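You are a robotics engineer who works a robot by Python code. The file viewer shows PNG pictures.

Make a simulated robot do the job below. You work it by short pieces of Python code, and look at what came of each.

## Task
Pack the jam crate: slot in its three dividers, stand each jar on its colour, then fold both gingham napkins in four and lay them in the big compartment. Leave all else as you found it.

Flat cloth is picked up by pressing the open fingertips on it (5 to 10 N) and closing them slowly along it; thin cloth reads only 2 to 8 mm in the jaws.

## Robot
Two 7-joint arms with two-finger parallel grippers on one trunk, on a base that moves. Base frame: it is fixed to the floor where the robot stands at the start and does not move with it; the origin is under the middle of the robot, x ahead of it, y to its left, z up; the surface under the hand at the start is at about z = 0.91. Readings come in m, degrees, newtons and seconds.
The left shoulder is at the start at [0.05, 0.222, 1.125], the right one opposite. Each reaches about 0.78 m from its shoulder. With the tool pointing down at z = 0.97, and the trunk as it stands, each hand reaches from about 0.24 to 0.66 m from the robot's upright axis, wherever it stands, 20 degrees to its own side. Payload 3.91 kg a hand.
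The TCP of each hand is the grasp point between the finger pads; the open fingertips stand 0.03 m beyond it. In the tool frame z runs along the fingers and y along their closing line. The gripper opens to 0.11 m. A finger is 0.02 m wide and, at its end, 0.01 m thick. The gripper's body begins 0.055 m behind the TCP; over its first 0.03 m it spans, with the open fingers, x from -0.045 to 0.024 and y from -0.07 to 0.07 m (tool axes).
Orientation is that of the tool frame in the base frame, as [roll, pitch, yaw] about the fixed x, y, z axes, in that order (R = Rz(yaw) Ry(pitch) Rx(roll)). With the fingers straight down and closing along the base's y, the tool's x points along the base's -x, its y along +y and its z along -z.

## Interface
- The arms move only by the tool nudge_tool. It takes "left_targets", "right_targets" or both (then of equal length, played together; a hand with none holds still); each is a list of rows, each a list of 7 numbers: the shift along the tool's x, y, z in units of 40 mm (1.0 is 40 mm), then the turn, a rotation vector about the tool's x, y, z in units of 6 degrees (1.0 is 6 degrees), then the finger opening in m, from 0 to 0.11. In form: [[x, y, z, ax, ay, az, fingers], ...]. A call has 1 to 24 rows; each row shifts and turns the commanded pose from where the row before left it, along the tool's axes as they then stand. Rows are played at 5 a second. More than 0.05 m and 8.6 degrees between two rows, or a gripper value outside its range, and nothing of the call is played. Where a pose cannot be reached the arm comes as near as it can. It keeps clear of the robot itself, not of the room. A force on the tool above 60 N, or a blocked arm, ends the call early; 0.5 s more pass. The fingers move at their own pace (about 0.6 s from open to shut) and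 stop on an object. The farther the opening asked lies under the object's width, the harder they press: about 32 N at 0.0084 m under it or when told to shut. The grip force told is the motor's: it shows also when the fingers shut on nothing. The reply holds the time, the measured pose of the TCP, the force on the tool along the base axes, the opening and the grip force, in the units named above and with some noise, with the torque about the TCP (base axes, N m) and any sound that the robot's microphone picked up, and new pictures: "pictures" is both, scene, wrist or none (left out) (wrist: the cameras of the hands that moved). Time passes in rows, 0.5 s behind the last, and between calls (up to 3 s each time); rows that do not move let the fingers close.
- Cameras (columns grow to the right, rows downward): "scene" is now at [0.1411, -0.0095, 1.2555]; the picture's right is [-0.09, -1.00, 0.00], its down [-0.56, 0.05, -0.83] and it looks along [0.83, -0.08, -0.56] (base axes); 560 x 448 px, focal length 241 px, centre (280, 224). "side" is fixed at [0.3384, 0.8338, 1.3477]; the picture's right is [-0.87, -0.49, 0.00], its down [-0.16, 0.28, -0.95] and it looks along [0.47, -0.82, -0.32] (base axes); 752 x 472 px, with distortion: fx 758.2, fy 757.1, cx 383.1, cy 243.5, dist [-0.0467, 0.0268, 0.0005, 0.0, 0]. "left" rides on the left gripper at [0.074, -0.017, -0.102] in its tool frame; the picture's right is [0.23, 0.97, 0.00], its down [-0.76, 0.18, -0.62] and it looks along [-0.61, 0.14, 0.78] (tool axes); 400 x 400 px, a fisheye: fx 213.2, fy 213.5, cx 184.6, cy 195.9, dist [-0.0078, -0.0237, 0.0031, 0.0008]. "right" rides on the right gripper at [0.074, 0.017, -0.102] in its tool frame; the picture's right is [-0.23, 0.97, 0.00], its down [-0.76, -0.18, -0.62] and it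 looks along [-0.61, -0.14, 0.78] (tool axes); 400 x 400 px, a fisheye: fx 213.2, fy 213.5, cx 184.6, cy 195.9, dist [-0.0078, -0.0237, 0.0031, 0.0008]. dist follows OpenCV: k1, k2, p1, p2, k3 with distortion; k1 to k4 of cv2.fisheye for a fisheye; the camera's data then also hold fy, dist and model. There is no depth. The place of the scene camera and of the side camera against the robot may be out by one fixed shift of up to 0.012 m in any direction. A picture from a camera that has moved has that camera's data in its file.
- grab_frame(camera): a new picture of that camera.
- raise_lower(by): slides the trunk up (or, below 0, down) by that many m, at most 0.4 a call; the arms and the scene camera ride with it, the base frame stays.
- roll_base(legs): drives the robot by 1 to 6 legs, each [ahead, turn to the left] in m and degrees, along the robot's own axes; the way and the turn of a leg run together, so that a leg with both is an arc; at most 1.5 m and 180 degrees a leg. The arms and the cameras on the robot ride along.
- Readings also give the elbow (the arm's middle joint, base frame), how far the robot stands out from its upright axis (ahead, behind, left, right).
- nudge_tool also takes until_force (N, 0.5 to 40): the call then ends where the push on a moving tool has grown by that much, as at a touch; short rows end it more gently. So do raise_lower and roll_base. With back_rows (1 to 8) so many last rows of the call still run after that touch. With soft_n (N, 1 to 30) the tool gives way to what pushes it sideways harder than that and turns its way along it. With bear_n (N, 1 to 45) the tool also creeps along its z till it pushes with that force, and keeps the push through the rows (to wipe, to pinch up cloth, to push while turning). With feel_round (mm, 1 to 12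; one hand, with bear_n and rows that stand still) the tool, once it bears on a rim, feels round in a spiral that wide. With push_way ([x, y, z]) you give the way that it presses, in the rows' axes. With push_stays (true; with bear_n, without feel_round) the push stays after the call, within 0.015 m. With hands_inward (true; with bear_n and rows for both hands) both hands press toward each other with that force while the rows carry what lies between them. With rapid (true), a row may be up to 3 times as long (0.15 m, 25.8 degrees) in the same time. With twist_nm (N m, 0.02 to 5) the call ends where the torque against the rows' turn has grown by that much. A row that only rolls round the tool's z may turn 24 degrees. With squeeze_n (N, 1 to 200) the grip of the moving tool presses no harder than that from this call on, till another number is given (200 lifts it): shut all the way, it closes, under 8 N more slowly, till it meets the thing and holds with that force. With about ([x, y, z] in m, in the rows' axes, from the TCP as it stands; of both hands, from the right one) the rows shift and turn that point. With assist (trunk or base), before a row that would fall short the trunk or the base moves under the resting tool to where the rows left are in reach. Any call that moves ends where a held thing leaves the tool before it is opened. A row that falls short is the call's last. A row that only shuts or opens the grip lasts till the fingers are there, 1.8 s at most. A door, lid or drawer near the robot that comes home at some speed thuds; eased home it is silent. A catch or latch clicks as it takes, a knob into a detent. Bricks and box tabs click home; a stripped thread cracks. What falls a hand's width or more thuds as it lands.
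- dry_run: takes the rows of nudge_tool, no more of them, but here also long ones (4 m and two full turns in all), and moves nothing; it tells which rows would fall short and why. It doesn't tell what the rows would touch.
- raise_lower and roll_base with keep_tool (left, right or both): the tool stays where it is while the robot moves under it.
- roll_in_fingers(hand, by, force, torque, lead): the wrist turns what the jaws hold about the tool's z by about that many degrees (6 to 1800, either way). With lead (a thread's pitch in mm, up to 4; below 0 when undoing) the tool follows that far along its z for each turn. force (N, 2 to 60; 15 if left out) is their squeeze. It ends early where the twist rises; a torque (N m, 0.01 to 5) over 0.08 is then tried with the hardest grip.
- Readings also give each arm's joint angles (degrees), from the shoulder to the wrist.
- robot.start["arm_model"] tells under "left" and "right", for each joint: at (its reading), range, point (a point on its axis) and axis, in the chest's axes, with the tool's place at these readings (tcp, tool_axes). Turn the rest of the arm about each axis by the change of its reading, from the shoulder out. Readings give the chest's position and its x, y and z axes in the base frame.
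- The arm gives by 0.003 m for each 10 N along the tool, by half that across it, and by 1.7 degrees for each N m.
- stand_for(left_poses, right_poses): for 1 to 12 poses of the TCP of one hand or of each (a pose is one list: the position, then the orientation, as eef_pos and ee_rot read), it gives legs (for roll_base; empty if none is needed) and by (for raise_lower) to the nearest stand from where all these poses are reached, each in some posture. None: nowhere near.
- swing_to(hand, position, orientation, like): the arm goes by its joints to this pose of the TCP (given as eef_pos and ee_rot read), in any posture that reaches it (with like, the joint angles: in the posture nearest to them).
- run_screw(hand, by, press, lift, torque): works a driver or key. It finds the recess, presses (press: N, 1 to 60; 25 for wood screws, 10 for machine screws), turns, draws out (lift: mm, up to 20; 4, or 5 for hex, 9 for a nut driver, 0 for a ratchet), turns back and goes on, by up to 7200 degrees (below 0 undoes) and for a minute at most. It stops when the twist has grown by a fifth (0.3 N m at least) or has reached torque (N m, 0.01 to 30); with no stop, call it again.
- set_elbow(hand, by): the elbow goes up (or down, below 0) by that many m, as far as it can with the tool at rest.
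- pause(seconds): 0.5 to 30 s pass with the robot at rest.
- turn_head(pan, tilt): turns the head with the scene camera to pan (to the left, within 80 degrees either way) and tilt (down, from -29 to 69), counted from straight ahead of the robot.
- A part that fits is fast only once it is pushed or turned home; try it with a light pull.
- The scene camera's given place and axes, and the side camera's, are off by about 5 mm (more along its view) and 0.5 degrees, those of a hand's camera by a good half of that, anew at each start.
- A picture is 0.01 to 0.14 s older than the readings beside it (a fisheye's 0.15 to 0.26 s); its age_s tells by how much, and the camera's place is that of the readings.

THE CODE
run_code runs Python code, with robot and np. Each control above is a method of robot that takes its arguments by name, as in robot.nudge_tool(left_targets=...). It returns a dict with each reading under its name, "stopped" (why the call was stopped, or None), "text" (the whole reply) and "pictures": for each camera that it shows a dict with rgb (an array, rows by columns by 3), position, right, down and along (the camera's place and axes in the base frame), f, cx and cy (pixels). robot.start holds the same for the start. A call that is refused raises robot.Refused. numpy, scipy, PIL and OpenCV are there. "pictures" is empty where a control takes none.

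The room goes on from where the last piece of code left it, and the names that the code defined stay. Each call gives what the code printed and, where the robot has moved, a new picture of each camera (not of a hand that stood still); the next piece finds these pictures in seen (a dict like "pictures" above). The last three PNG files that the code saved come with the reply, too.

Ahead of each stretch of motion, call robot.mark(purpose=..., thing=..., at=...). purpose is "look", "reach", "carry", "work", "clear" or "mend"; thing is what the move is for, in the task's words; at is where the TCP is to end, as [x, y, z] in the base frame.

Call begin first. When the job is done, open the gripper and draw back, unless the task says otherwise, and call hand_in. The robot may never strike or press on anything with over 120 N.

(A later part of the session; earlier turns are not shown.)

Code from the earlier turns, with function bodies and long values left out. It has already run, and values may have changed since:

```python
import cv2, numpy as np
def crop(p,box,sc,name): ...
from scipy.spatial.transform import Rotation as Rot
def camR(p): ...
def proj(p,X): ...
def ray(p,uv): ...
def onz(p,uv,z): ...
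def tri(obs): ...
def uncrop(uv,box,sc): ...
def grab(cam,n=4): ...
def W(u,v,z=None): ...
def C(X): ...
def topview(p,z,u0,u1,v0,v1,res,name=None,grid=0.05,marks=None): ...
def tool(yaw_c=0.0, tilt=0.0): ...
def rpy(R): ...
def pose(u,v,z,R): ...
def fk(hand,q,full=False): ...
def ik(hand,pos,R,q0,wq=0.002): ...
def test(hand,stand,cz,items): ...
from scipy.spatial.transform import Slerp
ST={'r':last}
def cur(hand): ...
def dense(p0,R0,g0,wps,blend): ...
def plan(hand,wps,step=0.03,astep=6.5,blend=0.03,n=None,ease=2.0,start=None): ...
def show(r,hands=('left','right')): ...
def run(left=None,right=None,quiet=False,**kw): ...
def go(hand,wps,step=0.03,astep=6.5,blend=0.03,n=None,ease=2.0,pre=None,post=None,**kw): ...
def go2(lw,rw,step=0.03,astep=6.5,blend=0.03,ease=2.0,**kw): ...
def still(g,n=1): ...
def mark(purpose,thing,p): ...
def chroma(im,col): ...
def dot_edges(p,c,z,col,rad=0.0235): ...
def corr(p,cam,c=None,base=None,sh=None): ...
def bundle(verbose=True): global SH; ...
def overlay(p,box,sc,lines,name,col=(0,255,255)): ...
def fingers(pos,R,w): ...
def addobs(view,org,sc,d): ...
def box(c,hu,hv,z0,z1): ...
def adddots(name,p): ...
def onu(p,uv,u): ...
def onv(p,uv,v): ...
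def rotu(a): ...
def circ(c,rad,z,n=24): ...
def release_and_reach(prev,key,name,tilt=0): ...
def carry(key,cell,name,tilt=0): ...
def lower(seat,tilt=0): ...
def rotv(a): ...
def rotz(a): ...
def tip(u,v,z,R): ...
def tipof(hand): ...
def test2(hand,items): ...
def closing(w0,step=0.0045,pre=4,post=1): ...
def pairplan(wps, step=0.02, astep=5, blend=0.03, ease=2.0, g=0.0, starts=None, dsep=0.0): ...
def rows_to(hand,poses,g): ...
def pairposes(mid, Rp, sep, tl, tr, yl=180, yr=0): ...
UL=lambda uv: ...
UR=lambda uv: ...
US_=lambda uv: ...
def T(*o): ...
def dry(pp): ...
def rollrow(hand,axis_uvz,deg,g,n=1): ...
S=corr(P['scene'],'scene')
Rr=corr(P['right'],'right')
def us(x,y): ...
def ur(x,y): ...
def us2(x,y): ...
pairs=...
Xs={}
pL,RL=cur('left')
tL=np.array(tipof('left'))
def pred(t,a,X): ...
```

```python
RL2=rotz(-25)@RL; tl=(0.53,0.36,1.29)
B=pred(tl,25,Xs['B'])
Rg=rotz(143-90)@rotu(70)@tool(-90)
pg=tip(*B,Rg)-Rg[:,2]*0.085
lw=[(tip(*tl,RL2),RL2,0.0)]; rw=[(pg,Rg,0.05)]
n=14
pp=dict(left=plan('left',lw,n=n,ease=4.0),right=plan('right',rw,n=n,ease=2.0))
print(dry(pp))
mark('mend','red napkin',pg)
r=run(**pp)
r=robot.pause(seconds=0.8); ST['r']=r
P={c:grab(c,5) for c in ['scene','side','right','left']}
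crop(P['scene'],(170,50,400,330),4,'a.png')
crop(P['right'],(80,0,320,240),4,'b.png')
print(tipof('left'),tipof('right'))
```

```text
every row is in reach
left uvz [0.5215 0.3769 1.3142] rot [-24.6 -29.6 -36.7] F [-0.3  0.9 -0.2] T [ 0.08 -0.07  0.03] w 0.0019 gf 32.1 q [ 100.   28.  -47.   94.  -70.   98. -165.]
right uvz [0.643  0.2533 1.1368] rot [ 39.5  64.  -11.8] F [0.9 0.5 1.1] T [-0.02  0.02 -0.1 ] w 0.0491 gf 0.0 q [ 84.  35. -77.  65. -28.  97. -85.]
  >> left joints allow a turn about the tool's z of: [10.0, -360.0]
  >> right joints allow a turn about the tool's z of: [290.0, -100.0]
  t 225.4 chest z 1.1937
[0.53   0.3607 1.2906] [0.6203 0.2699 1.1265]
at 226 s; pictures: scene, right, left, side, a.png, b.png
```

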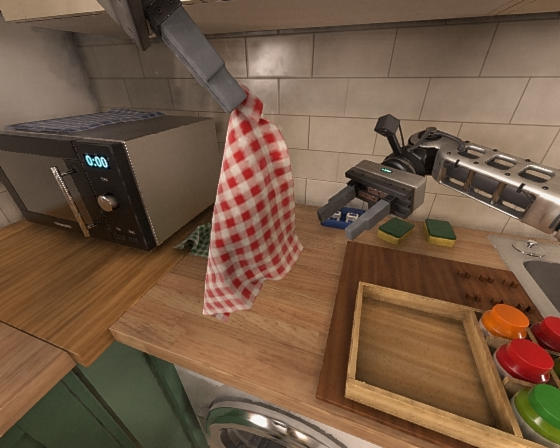

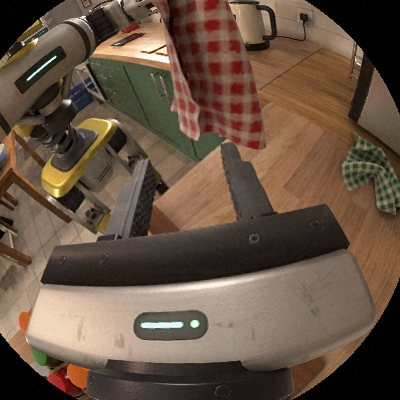

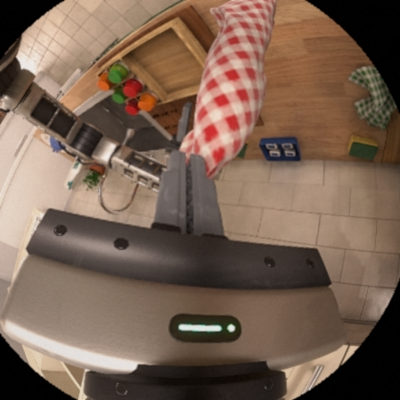

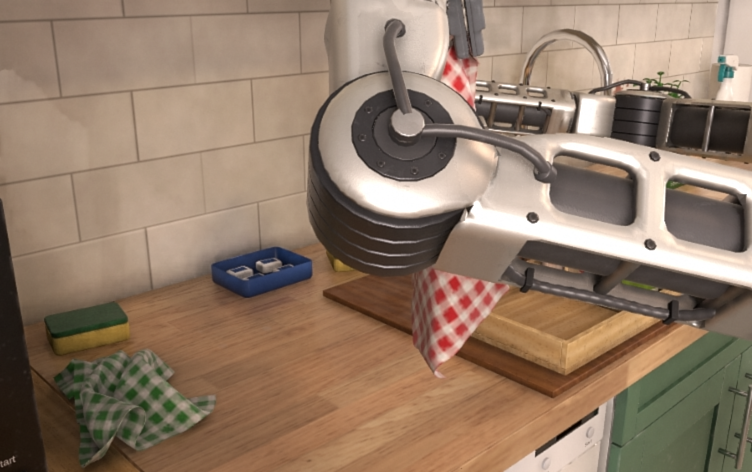

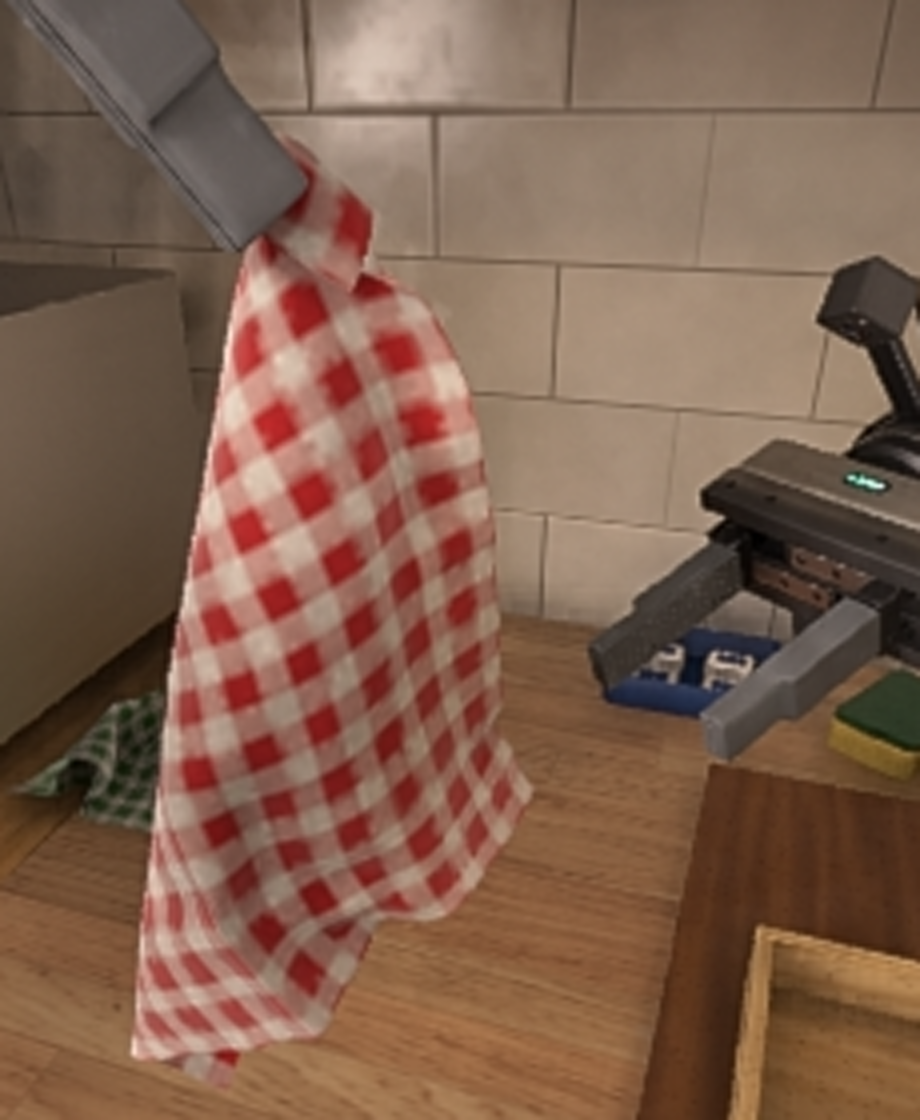

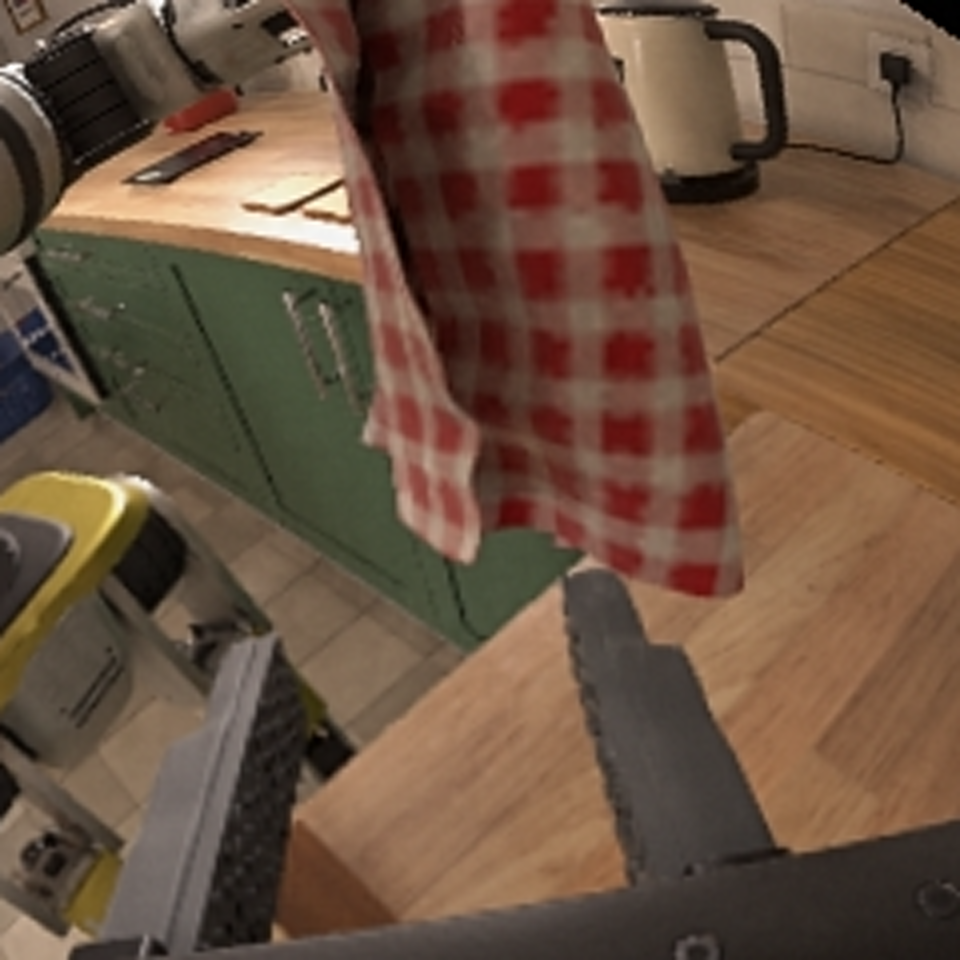

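```python
S=corr(P['scene'],'scene'); Rr=corr(P['right'],'right')
def us(x,y): return uncrop((x,y),(170,50,400,330),4)
def ur(x,y): return uncrop((x,y),(80,0,320,240),4)
pR,RR=cur('right'); tp=pR+RR[:,2]*0.03
for k,a,b in [('corner',(534,790),(472,562)),('A',(506,795),(445,503)),('B',(478,835),(420,493)),('kink',(500,738),(478,432))]:
    X,e=tri([(S,us(*a)),(Rr,ur(*b))]); print(k,C(X),e,'tool',np.round(RR.T@(X-tp),4))
for k in ['corner','A','B','C','D']:
    X=W(*pred(tl,25,Xs[k])); print(k,C(X),'tool',np.round(RR.T@(X-tp),4),np.round((proj(Rr,X)[0]-np.array([80,0]))*4),np.round((proj(S,X)[0]-np.array([170,50]))*4))
```

```text
corner [0.5841 0.3081 1.0965] [array([-0.7, -0.5]), array([-0.9,  1. ])] tool [-0.0106  0.0087  0.059 ]
A [0.5692 0.3146 1.1033] [array([-0.8, -0.6]), array([-0.9,  1. ])] tool [0.0011 0.005  0.0716]
B [0.5529 0.3191 1.0961] [array([-0.4, -0.3]), array([-0.4,  0.5])] tool [-0.0003 -0.0013  0.0888]
kink [0.5772 0.3212 1.1228] [array([-1.8, -1.6]), array([-2.2,  2.8])] tool [0.0187 0.015  0.0627]
corner [0.5865 0.3046 1.0972] tool [-0.0113  0.0074  0.055 ] [463. 575.] [540. 783.]
A [0.5737 0.3134 1.1034] tool [-0.0003  0.0068  0.0675] [449. 515.] [508. 784.]
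B [0.5565 0.3179 1.0974] tool [-0.0004  0.      0.085 ] [422. 497.] [481. 824.]
C [0.5386 0.3244 1.0906] tool [-0.0007 -0.0056  0.1044] [402. 480.] [447. 867.]
D [0.5704 0.3204 1.1201] tool [0.0178 0.0102 0.0683] [447. 443.] [488. 747.]
at 226 s; pictures: none, as the robot has not moved
```

```python
pg2=pR+RR@np.array([0.001,0.004,0.087])
mark('mend','red napkin',pg2)
rows=plan('right',[(pg2,RR,0.036)],step=0.025,ease=1.5)
rows+= [[0,0,0,0,0,0,0.018],[0,0,0,0,0,0,0.0]]
r=run(right=rows)
P={c:grab(c,3) for c in ['scene','right']}
crop(P['scene'],(170,50,400,330),4,'a.png')
crop(P['right'],(80,0,320,240),4,'b.png')
```

```text
right uvz [0.5795 0.3056 1.1081] rot [ 39.4  64.  -12. ] F [1.6 0.4 0.8] T [-0.07  0.06  0.23] w 0.0019 gf 32.0 q [ 81.  34. -79.  80. -29.  81. -82.]
  >> right joints allow a turn about the tool's z of: [290.0, -100.0]
  t 228.7 chest z 1.194
at 230 s; pictures: scene, right, side, a.png, b.png
```

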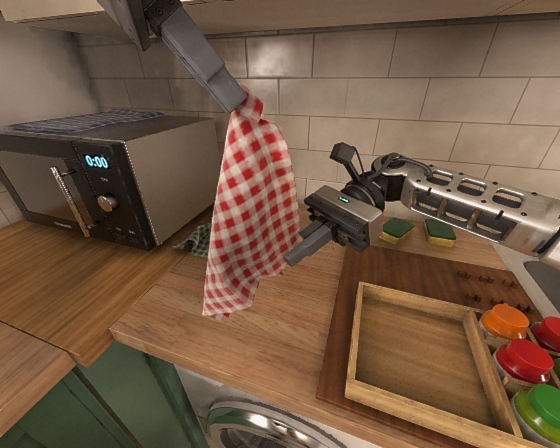

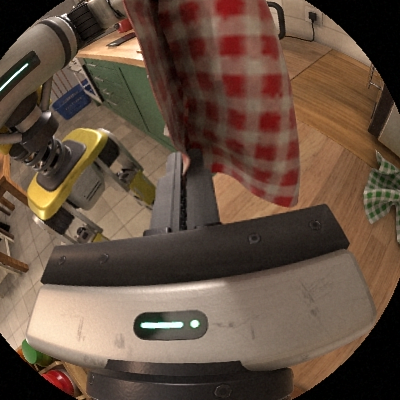

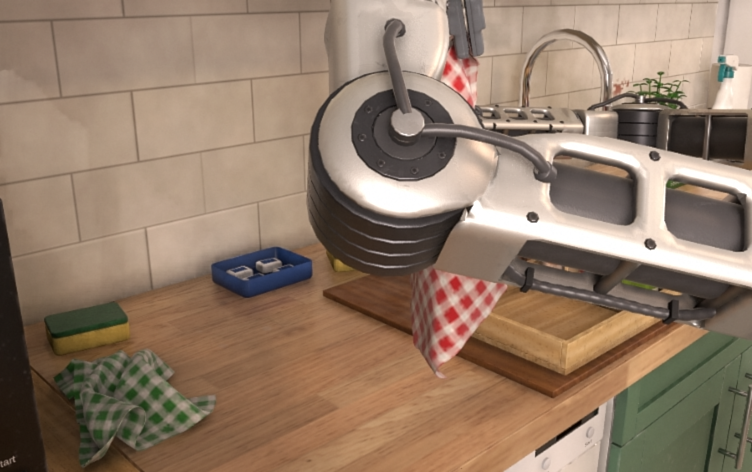

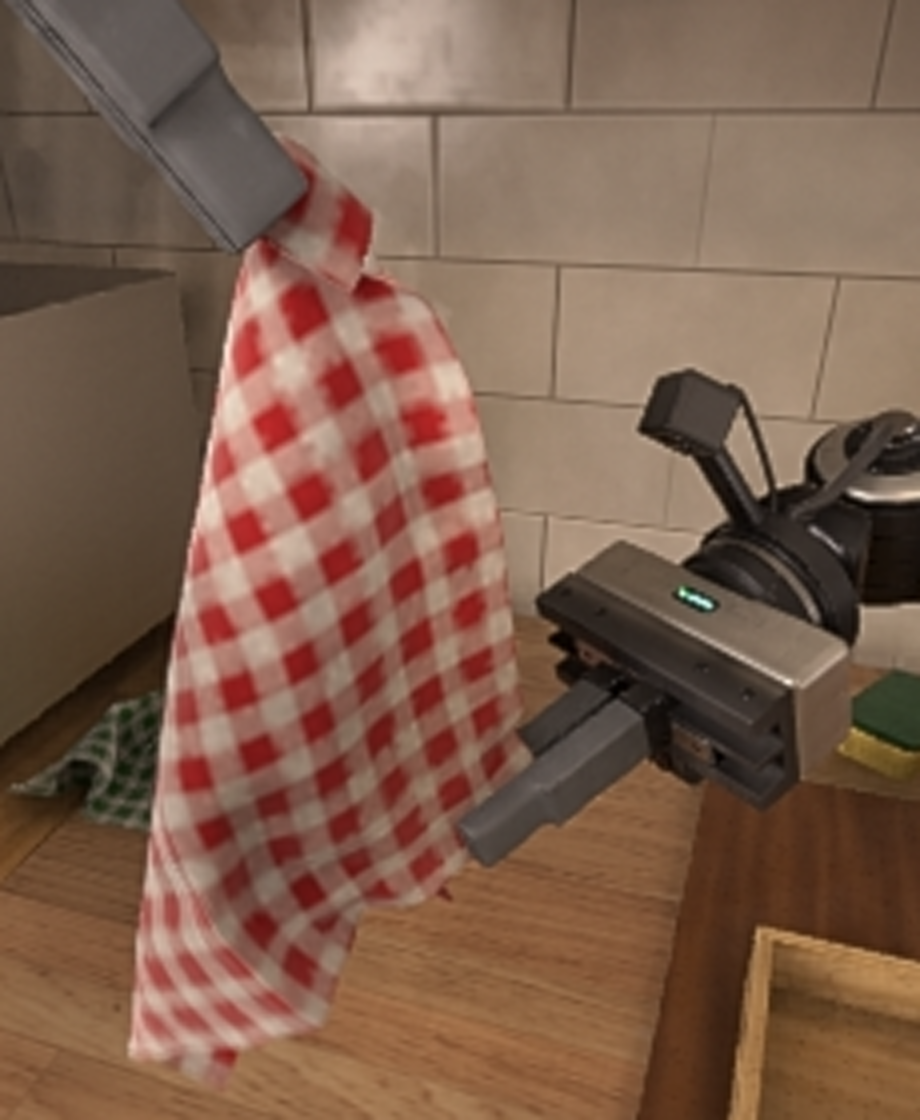

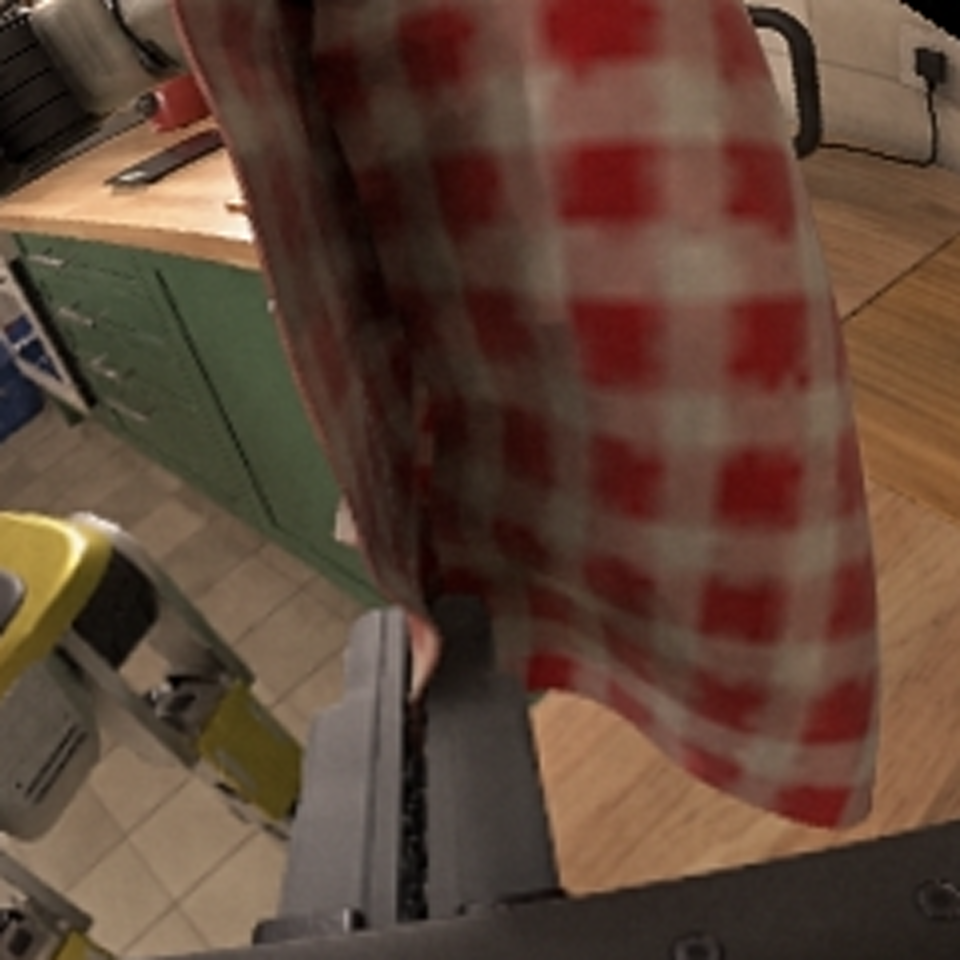

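```python
print(tipof('left'),tipof('right'))
RLs=rotv(-15)@rotu(-5)@tool(-5); RRs=rotv(-10)@rotu(20)@tool(0)
test2('left',[(tip(0.51,0.29,1.18,RLs),RLs),(tip(0.51,0.36,1.09,RLs),RLs),(tip(0.51,0.45,1.01,RLs),RLs),(tip(0.51,0.35,0.915,rotu(15)@rotv(-5)@tool(0)),rotu(15)@rotv(-5)@tool(0))])
test2('right',[(tip(0.73,0.29,1.20,RRs),RRs),(tip(0.73,0.36,1.11,RRs),RRs),(tip(0.735,0.45,1.03,RRs),RRs),(tip(0.74,0.35,0.915,rotu(35)@rotv(-3)@tool(0)),rotu(35)@rotv(-3)@tool(0))])
```

```text
[0.53   0.3607 1.2906] [0.5569 0.3225 1.0979]
left [0.5023 0.2926 1.2089] [ 106.   14.  -67.  105.  -80.  102. -110.] err 0.0 0.0
left [0.5023 0.3626 1.1189] [  95.   29.  -73.  118.  -89.   95. -116.] err 0.0 0.0
left [0.5023 0.4526 1.0389] [  84.   47.  -77.  122.  -98.   87. -131.] err 0.0 0.0
left [0.5074 0.3423 0.9439] [  80.   13.  -93.  107. -110.  101. -106.] err 0.0 0.0
right [0.7251 0.2797 1.2278] [ 113.   28.  -87.   71.  -75.   87. -116.] err 0.0 0.0
right [0.7251 0.3497 1.1378] [ 104.   19.  -91.   69.  -81.   77. -112.] err 0.0 0.0
right [0.7301 0.4397 1.0578] [  96.    1.  -93.   47.  -84.   69. -116.] err 0.0 0.0
right [0.7384 0.3328 0.9395] [  79.   28.  -90.   71.  -81.   49. -123.] err 0.0 0.0
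at 230 s; pictures: none, as the robot has not moved
```

```python
def simrows(hand,rows):
    p,R=cur(hand); out=[]
    for row in rows:
        p=p+R@np.array(row[:3])*0.04; R=R@Rot.from_rotvec(np.radians(np.array(row[3:6])*6)).as_matrix(); out.append((p,R))
    return out
def tipsep(pp):
    a=simrows('left',pp['left']); b=simrows('right',pp['right'])
    return np.round([np.linalg.norm(p+R[:,2]*0.03-q-Q[:,2]*0.03) for (p,R),(q,Q) in zip(a,b)],3)
def tiprows(hand,keys,n,g=0.0,ease=2.5):
    # keys: list of (t, (u,v,z) tip, R); starts from the current pose at t=0; smooth through the keys
    from scipy.interpolate import PchipInterpolator
    p0,R0=cur(hand); ts=[0]+[k[0] for k in keys]; T=[p0+R0[:,2]*0.03]+[W(*k[1]) for k in keys]
    f=PchipInterpolator(ts,np.array(T)); sl=Slerp(ts,Rot.from_matrix([R0]+[k[2] for k in keys]))
    k=np.arange(n)+0.5; v=np.maximum(np.minimum(1,np.minimum(k,n-k)/ease),0.05); c=np.cumsum(v)/v.sum()*ts[-1]; c[-1]=ts[-1]
    rows=[]; p,R=p0,R0
    for i,t in enumerate(c):
        Rn=sl(min(t,ts[-1])).as_matrix(); pn=f(t)-Rn[:,2]*0.03
        gg=g(t) if callable(g) else g
        rows.append([float(a) for a in np.r_[R.T@(pn-p)/0.04,np.degrees(Rot.from_matrix(R.T@Rn).as_rotvec())/6,gg]]); p,R=pn,Rn
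    return rows
def mid(Ra,Rb,f=0.5): return Slerp([0,1],Rot.from_matrix([Ra,Rb]))(f).as_matrix()
RLc=cur('left')[1]; RRc=cur('right')[1]
n=17
pp=dict(left=tiprows('left',[(0.5,(0.515,0.335,1.26),mid(RLc,RLs)),(1,(0.51,0.30,1.19),RLs)],n),
        right=tiprows('right',[(0.5,(0.675,0.31,1.14),mid(RRc,RRs)),(1,(0.727,0.30,1.205),RRs)],n))
print(tipsep(pp)); print(np.abs(np.array(pp['right'])).max(0)); print(dry(pp))
```

```text
[0.198 0.197 0.196 0.196 0.196 0.198 0.2   0.201 0.202 0.203 0.204 0.206 0.208 0.211 0.214 0.217 0.218]
[0.0722 0.2547 0.4295 0.0409 0.7952 0.5413 0.    ]
every row is in reach
at 230 s; pictures: scene, side
```

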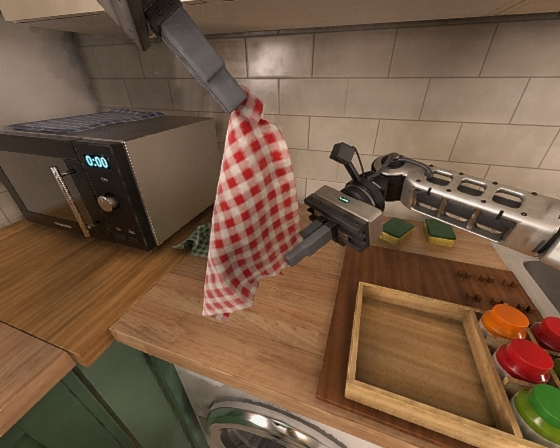

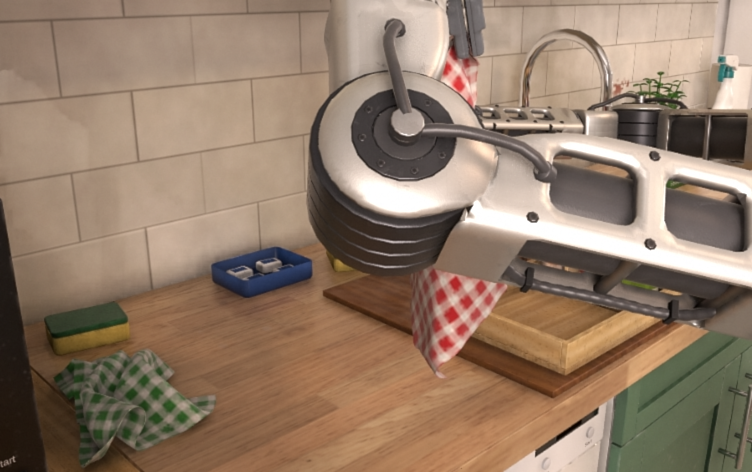

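```python
mark('mend','red napkin',tip(0.727,0.30,1.205,RRs))
r=run(**pp)
P={c:grab(c,3) for c in ['scene','side','right','left']}
print(tipof('left'),tipof('right'))
crop(P['scene'],(170,0,400,400),2.5,'a.png')
```

```text
left uvz [0.5025 0.3018 1.2181] rot [ -8.2 -13.8  -4.6] F [0.5 1.2 3.4] T [-0.06 -0.04 -0.08] w 0.0019 gf 32.3 q [ 111.   16.  -70.  104.  -77.   99. -112.]
right uvz [0.7219 0.2895 1.2334] rot [ 16.1 -15.9  -0.1] F [-0.2  0.6 -0.8] T [ 0.04  0.   -0.09] w 0.0019 gf 32.3 q [ 114.   26.  -86.   70.  -75.   88. -116.]
  >> left joints allow a turn about the tool's z of: [60.0, -330.0]
  >> right joints allow a turn about the tool's z of: [310.0, -50.0]
  t 233.5 chest z 1.1946
[0.5104 0.2992 1.1893] [0.7269 0.2998 1.2057]
at 235 s; pictures: scene, right, left, side, a.png
```

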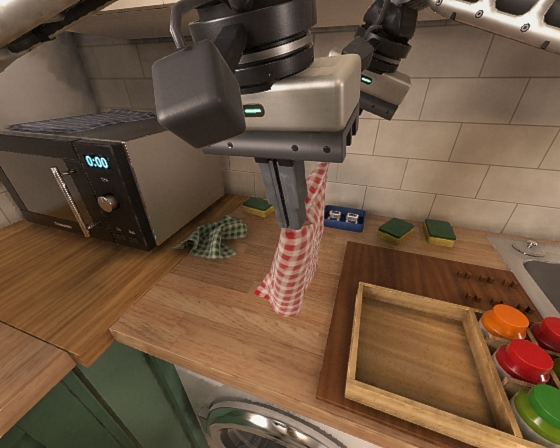

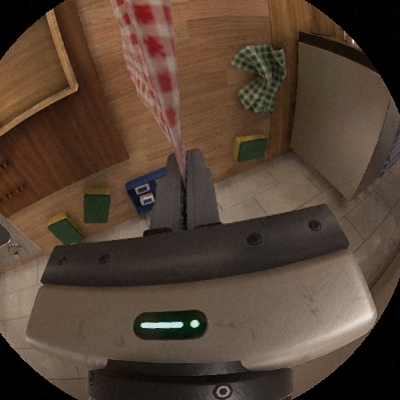

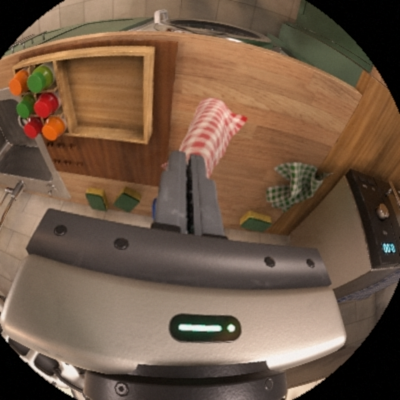

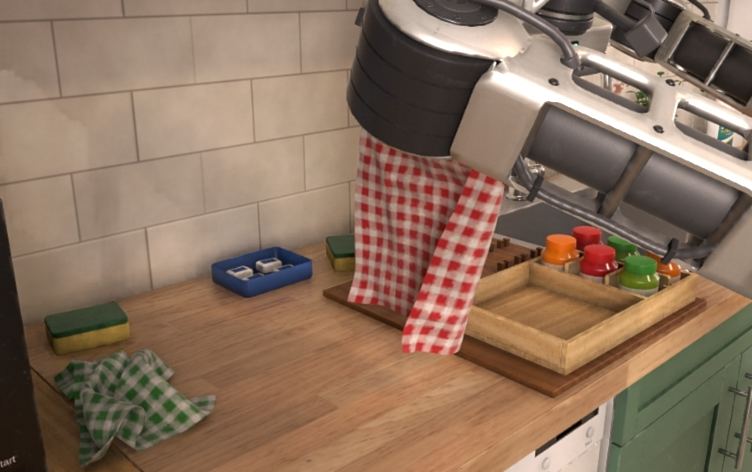

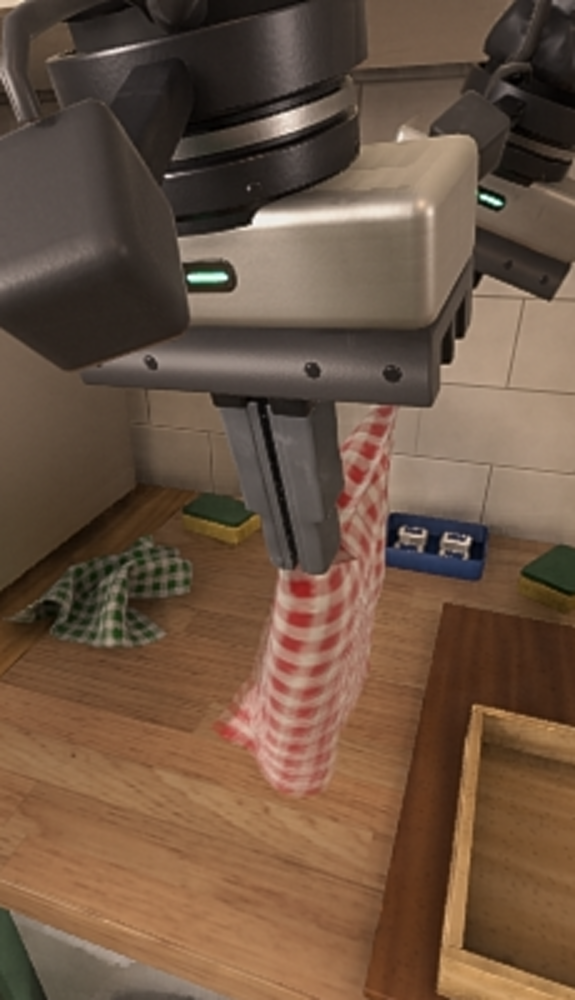

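```python
P={c:grab(c,5) for c in ['scene','side','right','left']}
crop(P['side'],(330,110,530,370),4,'a.png')
crop(P['left'],(140,80,270,220),7,'b.png')
crop(P['scene'],(240,150,345,325),6,'c.png')
```

```text
at 235 s; pictures: a.png, b.png, c.png
```

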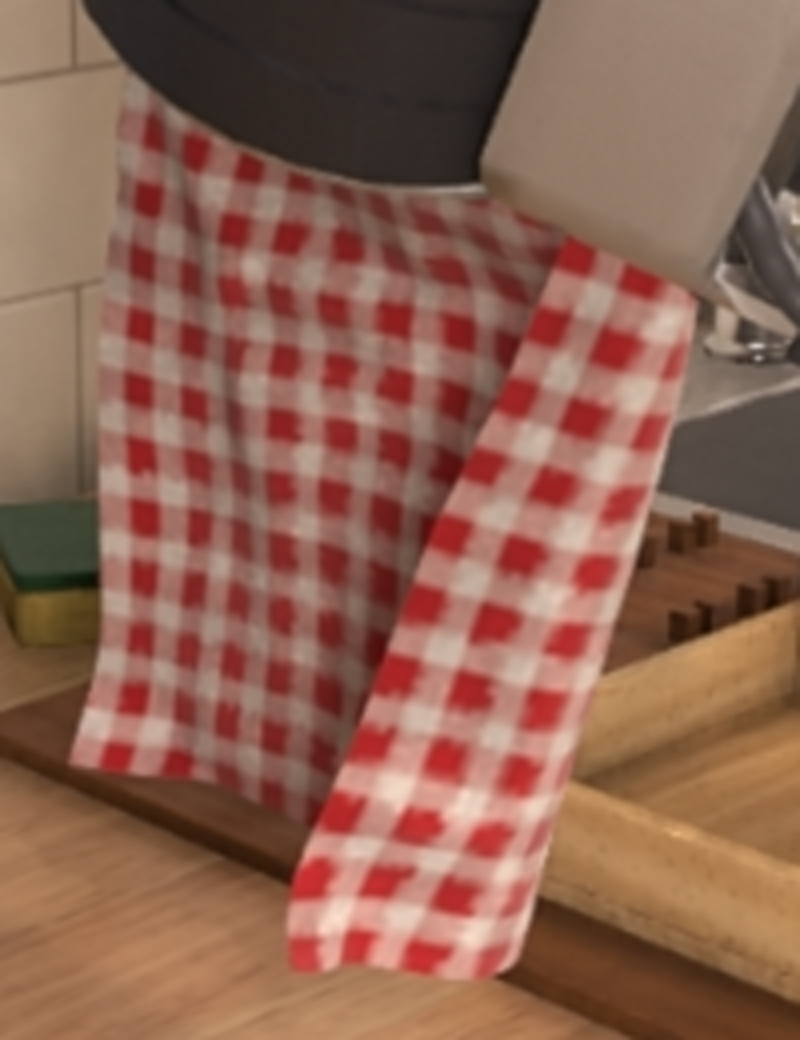

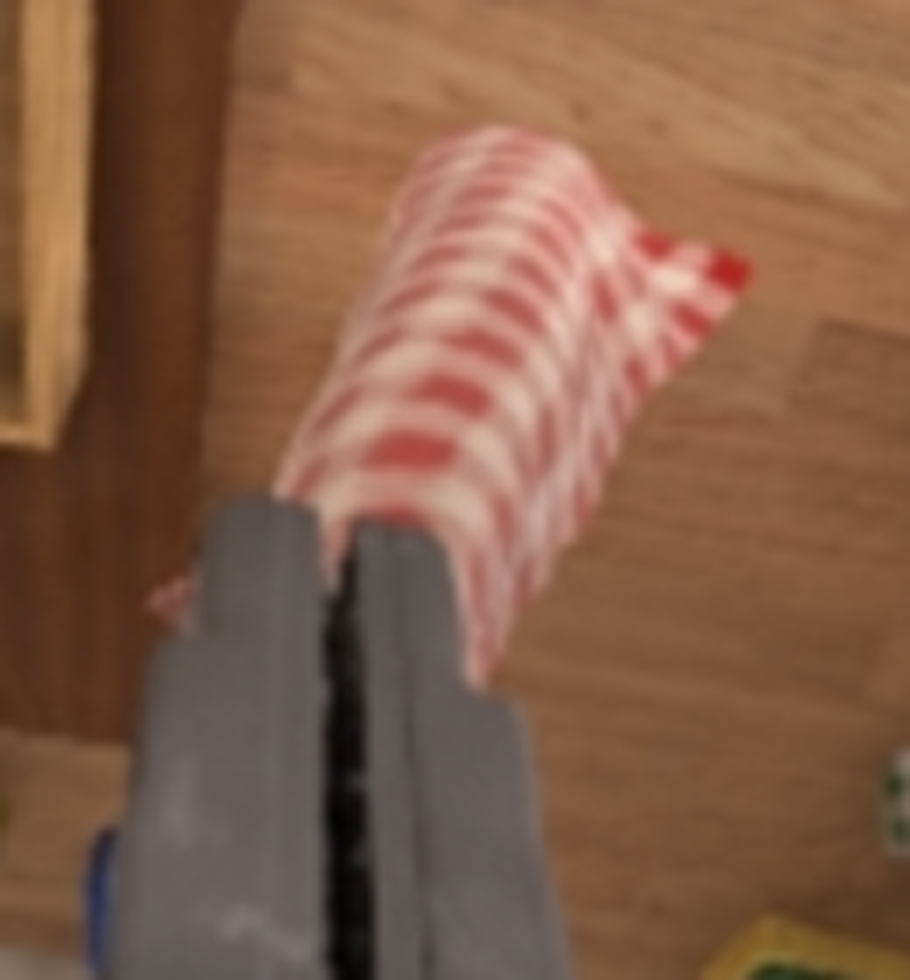

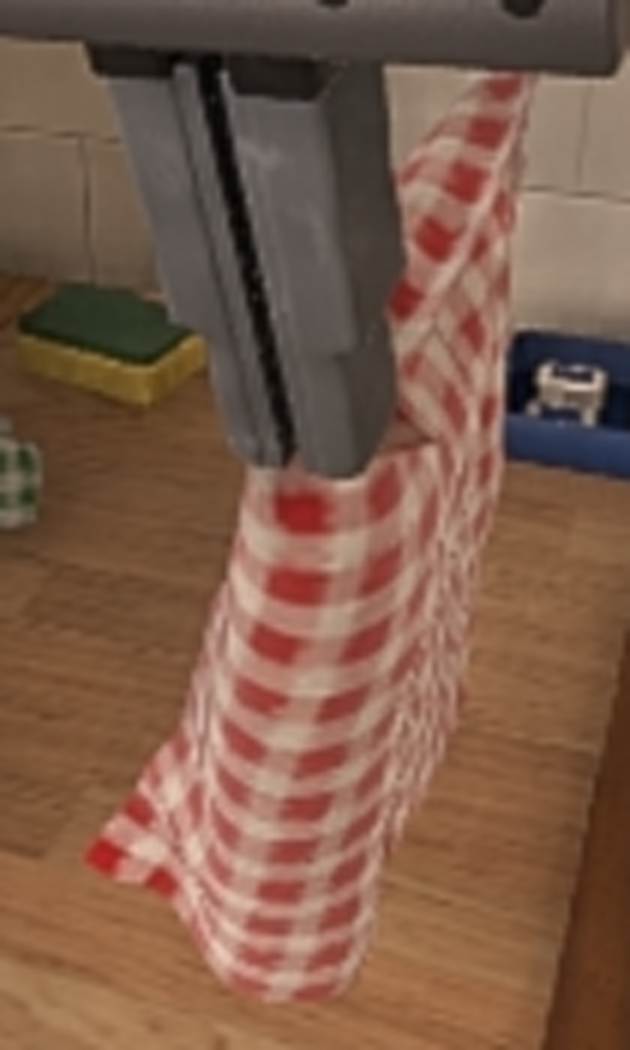

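```python
RLs=rotu(10)@rotv(-10)@tool(100); RRs=rotv(-12)@rotu(22)@tool(0)
n=19
pp=dict(left=tiprows('left',[(1,(0.515,0.43,1.185),RLs)],n),
        right=tiprows('right',[(1,(0.732,0.43,1.195),RRs)],n))
print(tipsep(pp)); print(np.abs(np.array(pp['left'])).max(0)); t=dry(pp); print(t)
if t.startswith('every'):
    mark('mend','red napkin',tip(0.732,0.43,1.195,RRs))
    r=run(**pp)
    P={c:grab(c,3) for c in ['scene','side','right','left']}
    print(tipof('left'),tipof('right'))
    crop(P['scene'],(100,50,330,350),3.5,'a.png')
```

```text
[0.217 0.217 0.217 0.217 0.217 0.217 0.217 0.217 0.217 0.217 0.217 0.217 0.217 0.217 0.217 0.217 0.217 0.217 0.217]
[0.1875 0.1842 0.0387 0.1596 0.0837 1.0265 0.    ]
every row is in reach
left uvz [0.5105 0.4249 1.2146] rot [-13.8  -4.1  99.9] F [ 4.8 -1.4 -0.3] T [ 0.2  -0.36 -0.17] w 0.0019 gf 31.7 q [125.  29. -92. 103. -71. 100. -26.]
right uvz [0.7245 0.4199 1.2212] rot [ 17.7 -17.7  -0.5] F [-6.   0.3 -1.3] T [ 0.08 -0.18 -0.14] w 0.0019 gf 32.3 q [ 111.    1.  -87.   41.  -78.   83. -120.]
  >> left joints allow a turn about the tool's z of: [150.0, -230.0]
  >> right joints allow a turn about the tool's z of: [300.0, -50.0]
  t 239.0 chest z 1.194
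[0.5159 0.43   1.1855] [0.7301 0.4312 1.194 ]
at 241 s; pictures: scene, right, left, side, a.png
```

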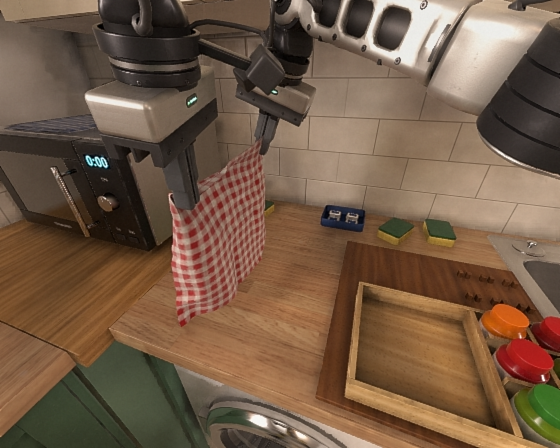

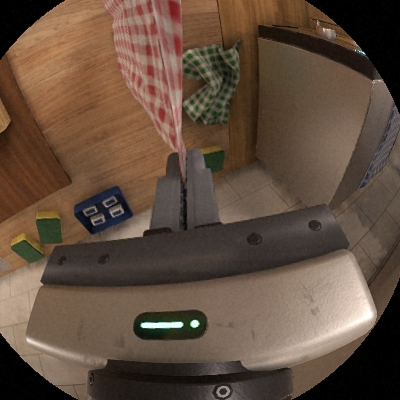

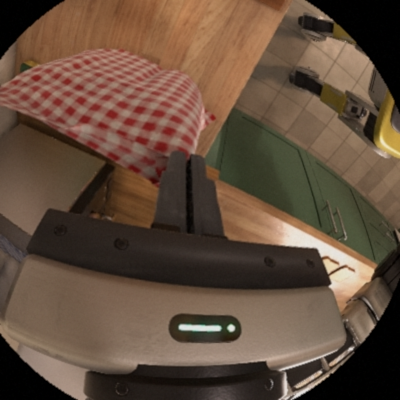

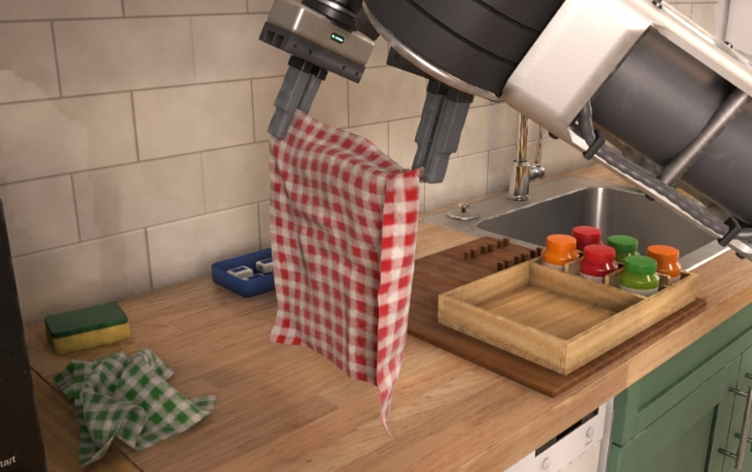

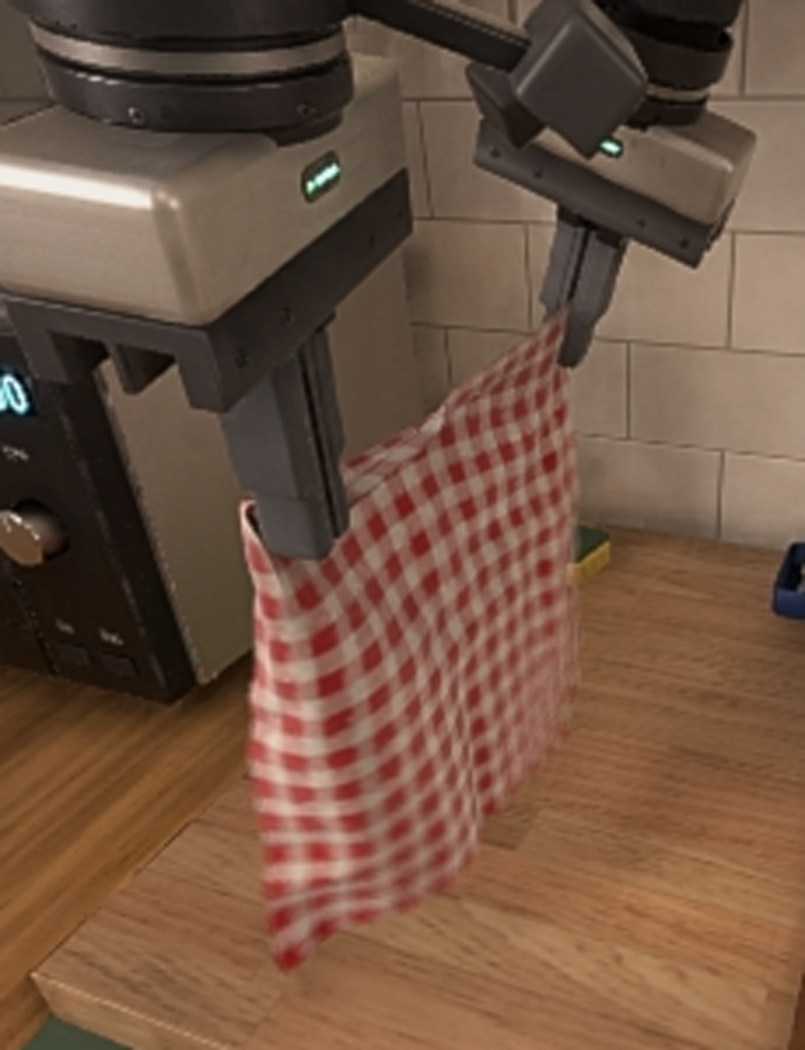

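```python
P={c:grab(c,5) for c in ['scene','side','right','left']}
crop(P['scene'],(150,130,290,340),5,'a.png')
crop(P['side'],(250,90,470,450),3,'b.png')
crop(P['left'],(0,30,230,200),4,'c.png')
```

```text
at 241 s; pictures: a.png, b.png, c.png
```

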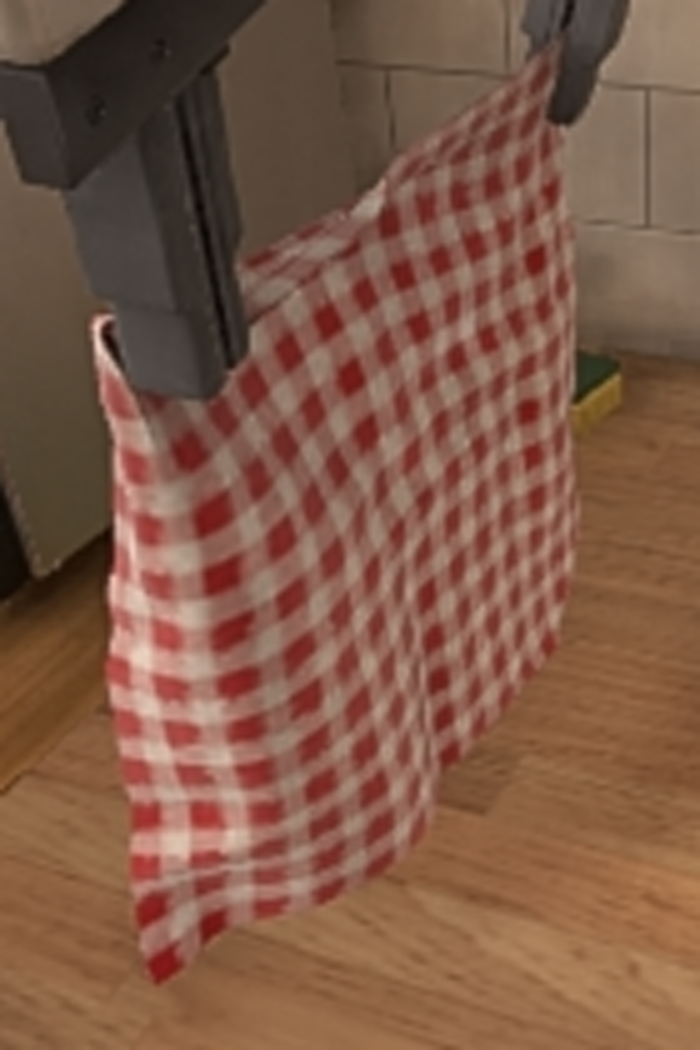

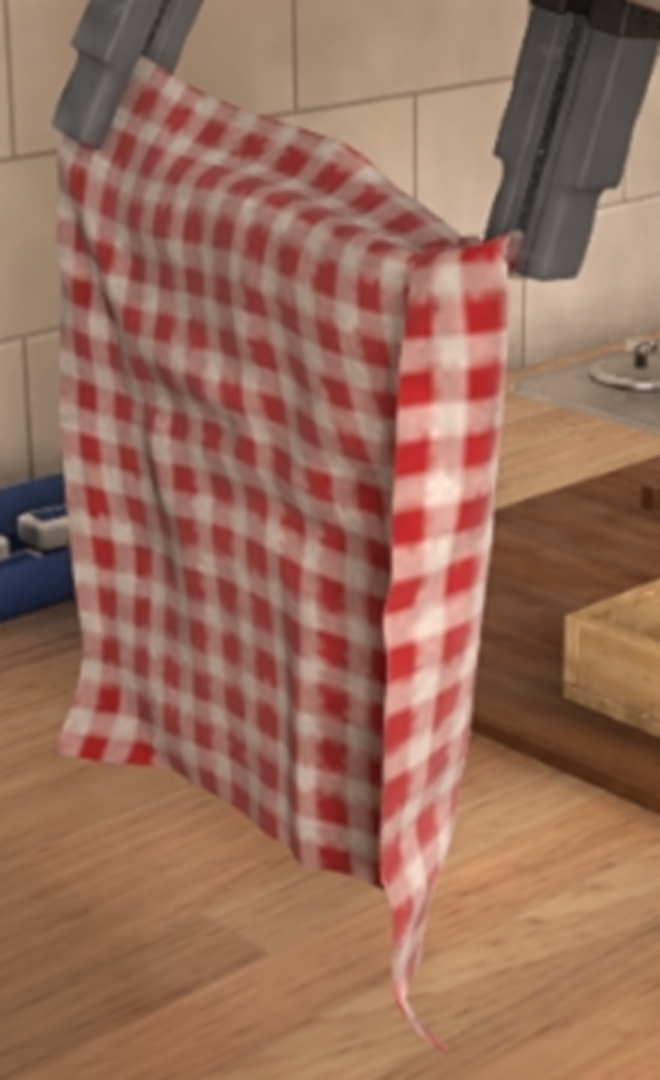

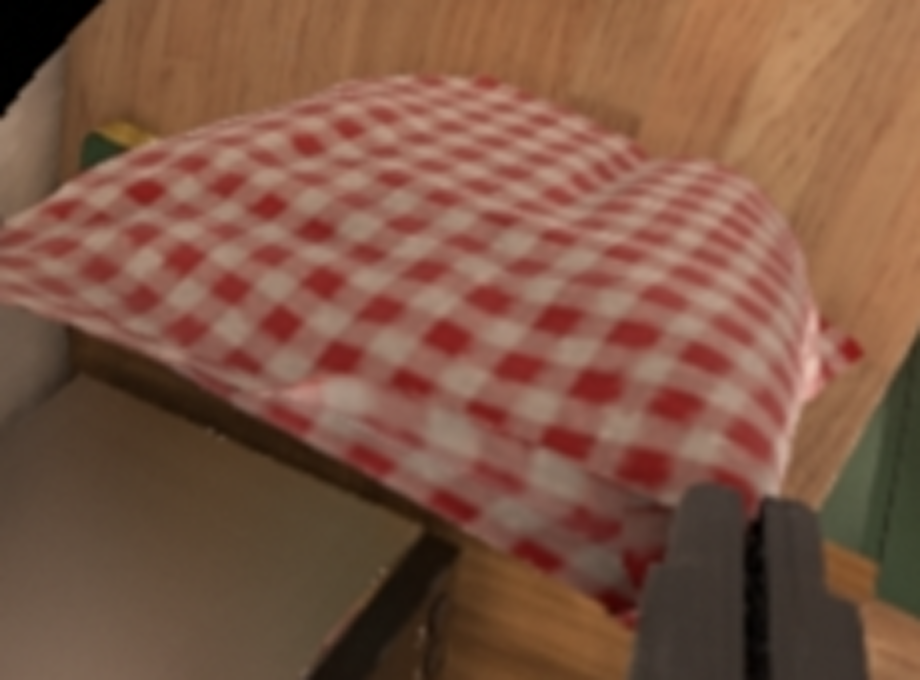

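```python
S=corr(P['scene'],'scene'); Sd=corr(P['side'],'side'); Lc=corr(P['left'],'left')
us=lambda x,y: uncrop((x,y),(150,130,290,340),5)
ud=lambda x,y: uncrop((x,y),(250,90,470,450),3)
ul=lambda x,y: uncrop((x,y),(0,30,230,200),4)
X,e=tri([(S,us(157,985)),(Sd,ud(445,1052)),(Lc,ul(865,355))]); print('near low',C(X),e)
X,e=tri([(S,us(558,648)),(Sd,ud(150,765))]); print('far low bend',C(X),e)
print('far low corner',[C(onv(Sd,ud(60,755),v)) for v in (0.42,0.44,0.46)])
X,e=tri([(S,us(100,318)),(Sd,ud(510,238))]); print('near top',C(X),e)
print([C(onu(Sd,ud(410,258),u)) for u in (0.50,0.51,0.52)])
print([C(onv(Sd,ud(145,60),v)) for v in (0.42,0.43)])
print([C(onv(Sd,ud(*p),0.43)) for p in [(200,800),(300,865),(380,885)]])
```

```text
near low [0.49   0.4856 0.9524] [array([ 0.7, -0.2]), array([-1.4, -0. ]), array([0.9, 0.4])]
far low bend [0.7023 0.4323 0.9505] [array([ 0. , -1.5]), array([1.7, 2.5])]
far low corner [array([[0.6225, 0.6367, 0.9244]]), array([[0.5874, 0.6466, 0.9418]]), array([[0.5523, 0.6565, 0.9592]])]
near top [0.5023 0.4488 1.1943] [array([0. , 1.5]), array([-0.7, -1.9])]
[array([[0.3301, 0.6159, 1.1937]]), array([[0.3424, 0.61  , 1.1905]]), array([[0.3547, 0.6042, 1.1873]])]
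[array([[0.5489, 0.6134, 1.2175]]), array([[0.5329, 0.6189, 1.22  ]])]
[array([[0.5171, 0.6139, 0.9472]]), array([[0.4625, 0.5967, 0.9428]]), array([[0.4221, 0.5839, 0.9519]])]
at 241 s; pictures: none, as the robot has not moved
```

```python
print('far low corner',[onv(Sd,ud(60,755),v) for v in (0.42,0.44,0.46)])
print([onu(Sd,ud(410,258),u) for u in (0.50,0.51,0.52)])
print([onv(Sd,ud(145,60),v) for v in (0.42,0.43)])
print([onv(Sd,ud(*p),0.43) for p in [(200,800),(300,865),(380,885)]])
```

```text
far low corner [array([[0.7851, 0.42  , 0.9244]]), array([[0.7546, 0.44  , 0.9418]]), array([[0.7242, 0.46  , 0.9592]])]
[array([[0.5   , 0.4881, 1.1937]]), array([[0.51  , 0.4788, 1.1905]]), array([[0.52  , 0.4695, 1.1873]])]
[array([[0.708 , 0.42  , 1.2175]]), array([[0.6944, 0.43  , 1.22  ]])]
[array([[0.6778, 0.43  , 0.9472]]), array([[0.6205, 0.43  , 0.9428]]), array([[0.5781, 0.43  , 0.9519]])]
at 241 s; pictures: none, as the robot has not moved
```

```python
RR1=rotv(-14)@rotu(22)@tool(0); RL1=rotu(15)@rotv(-8)@tool(100)
kr=[(0.22,(0.742,0.448,1.162),RR1),(0.47,(0.745,0.397,1.119),RR1),(1,(0.745,0.292,1.022),rotv(-10)@rotu(20)@tool(0))]
kl=[(t,(p[0]-0.210,p[1],p[2]-0.009),RL1) for t,p,_ in kr]
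n=16
pp=dict(left=tiprows('left',kl,n),right=tiprows('right',kr,n))
print(tipsep(pp)); t=dry(pp); print(t)
if t.startswith('every'):
    mark('work','red napkin',tip(*kr[-1][1],kr[-1][2]))
    r=run(**pp)
    P={c:grab(c,3) for c in ['scene','side','right','left']}
    print(tipof('left'),tipof('right'))
    crop(P['scene'],(130,150,380,380),4,'a.png')
    crop(P['side'],(230,180,530,460),3.5,'b.png')
```

```text
[0.214 0.213 0.211 0.21  0.21  0.21  0.21  0.21  0.21  0.21  0.21  0.21  0.21  0.21  0.21  0.21 ]
every row is in reach
left uvz [0.5285 0.2831 1.0415] rot [-13.8  -9.8  99.7] F [3.7 2.  1.8] T [-0.24 -0.21 -0.16] w 0.0019 gf 32.0 q [ 110.   -0. -102.   99.  -83.   88.   -5.]
right uvz [0.7404 0.2809 1.0499] rot [ 15.9 -15.8  -0.2] F [-3.3  0.3 -1.3] T [-0.01  0.01  0.12] w 0.0019 gf 31.2 q [  98.   33.  -96.   82.  -85.   67. -114.]
  >> left joints allow a turn about the tool's z of: [160.0, -180.0]
  >> right joints allow a turn about the tool's z of: [290.0, -50.0]
  t 244.9 chest z 1.1939
[0.5326 0.2908 1.0128] [0.7454 0.2911 1.0221]
at 245 s; pictures: scene, right, left, side, a.png, b.png
```

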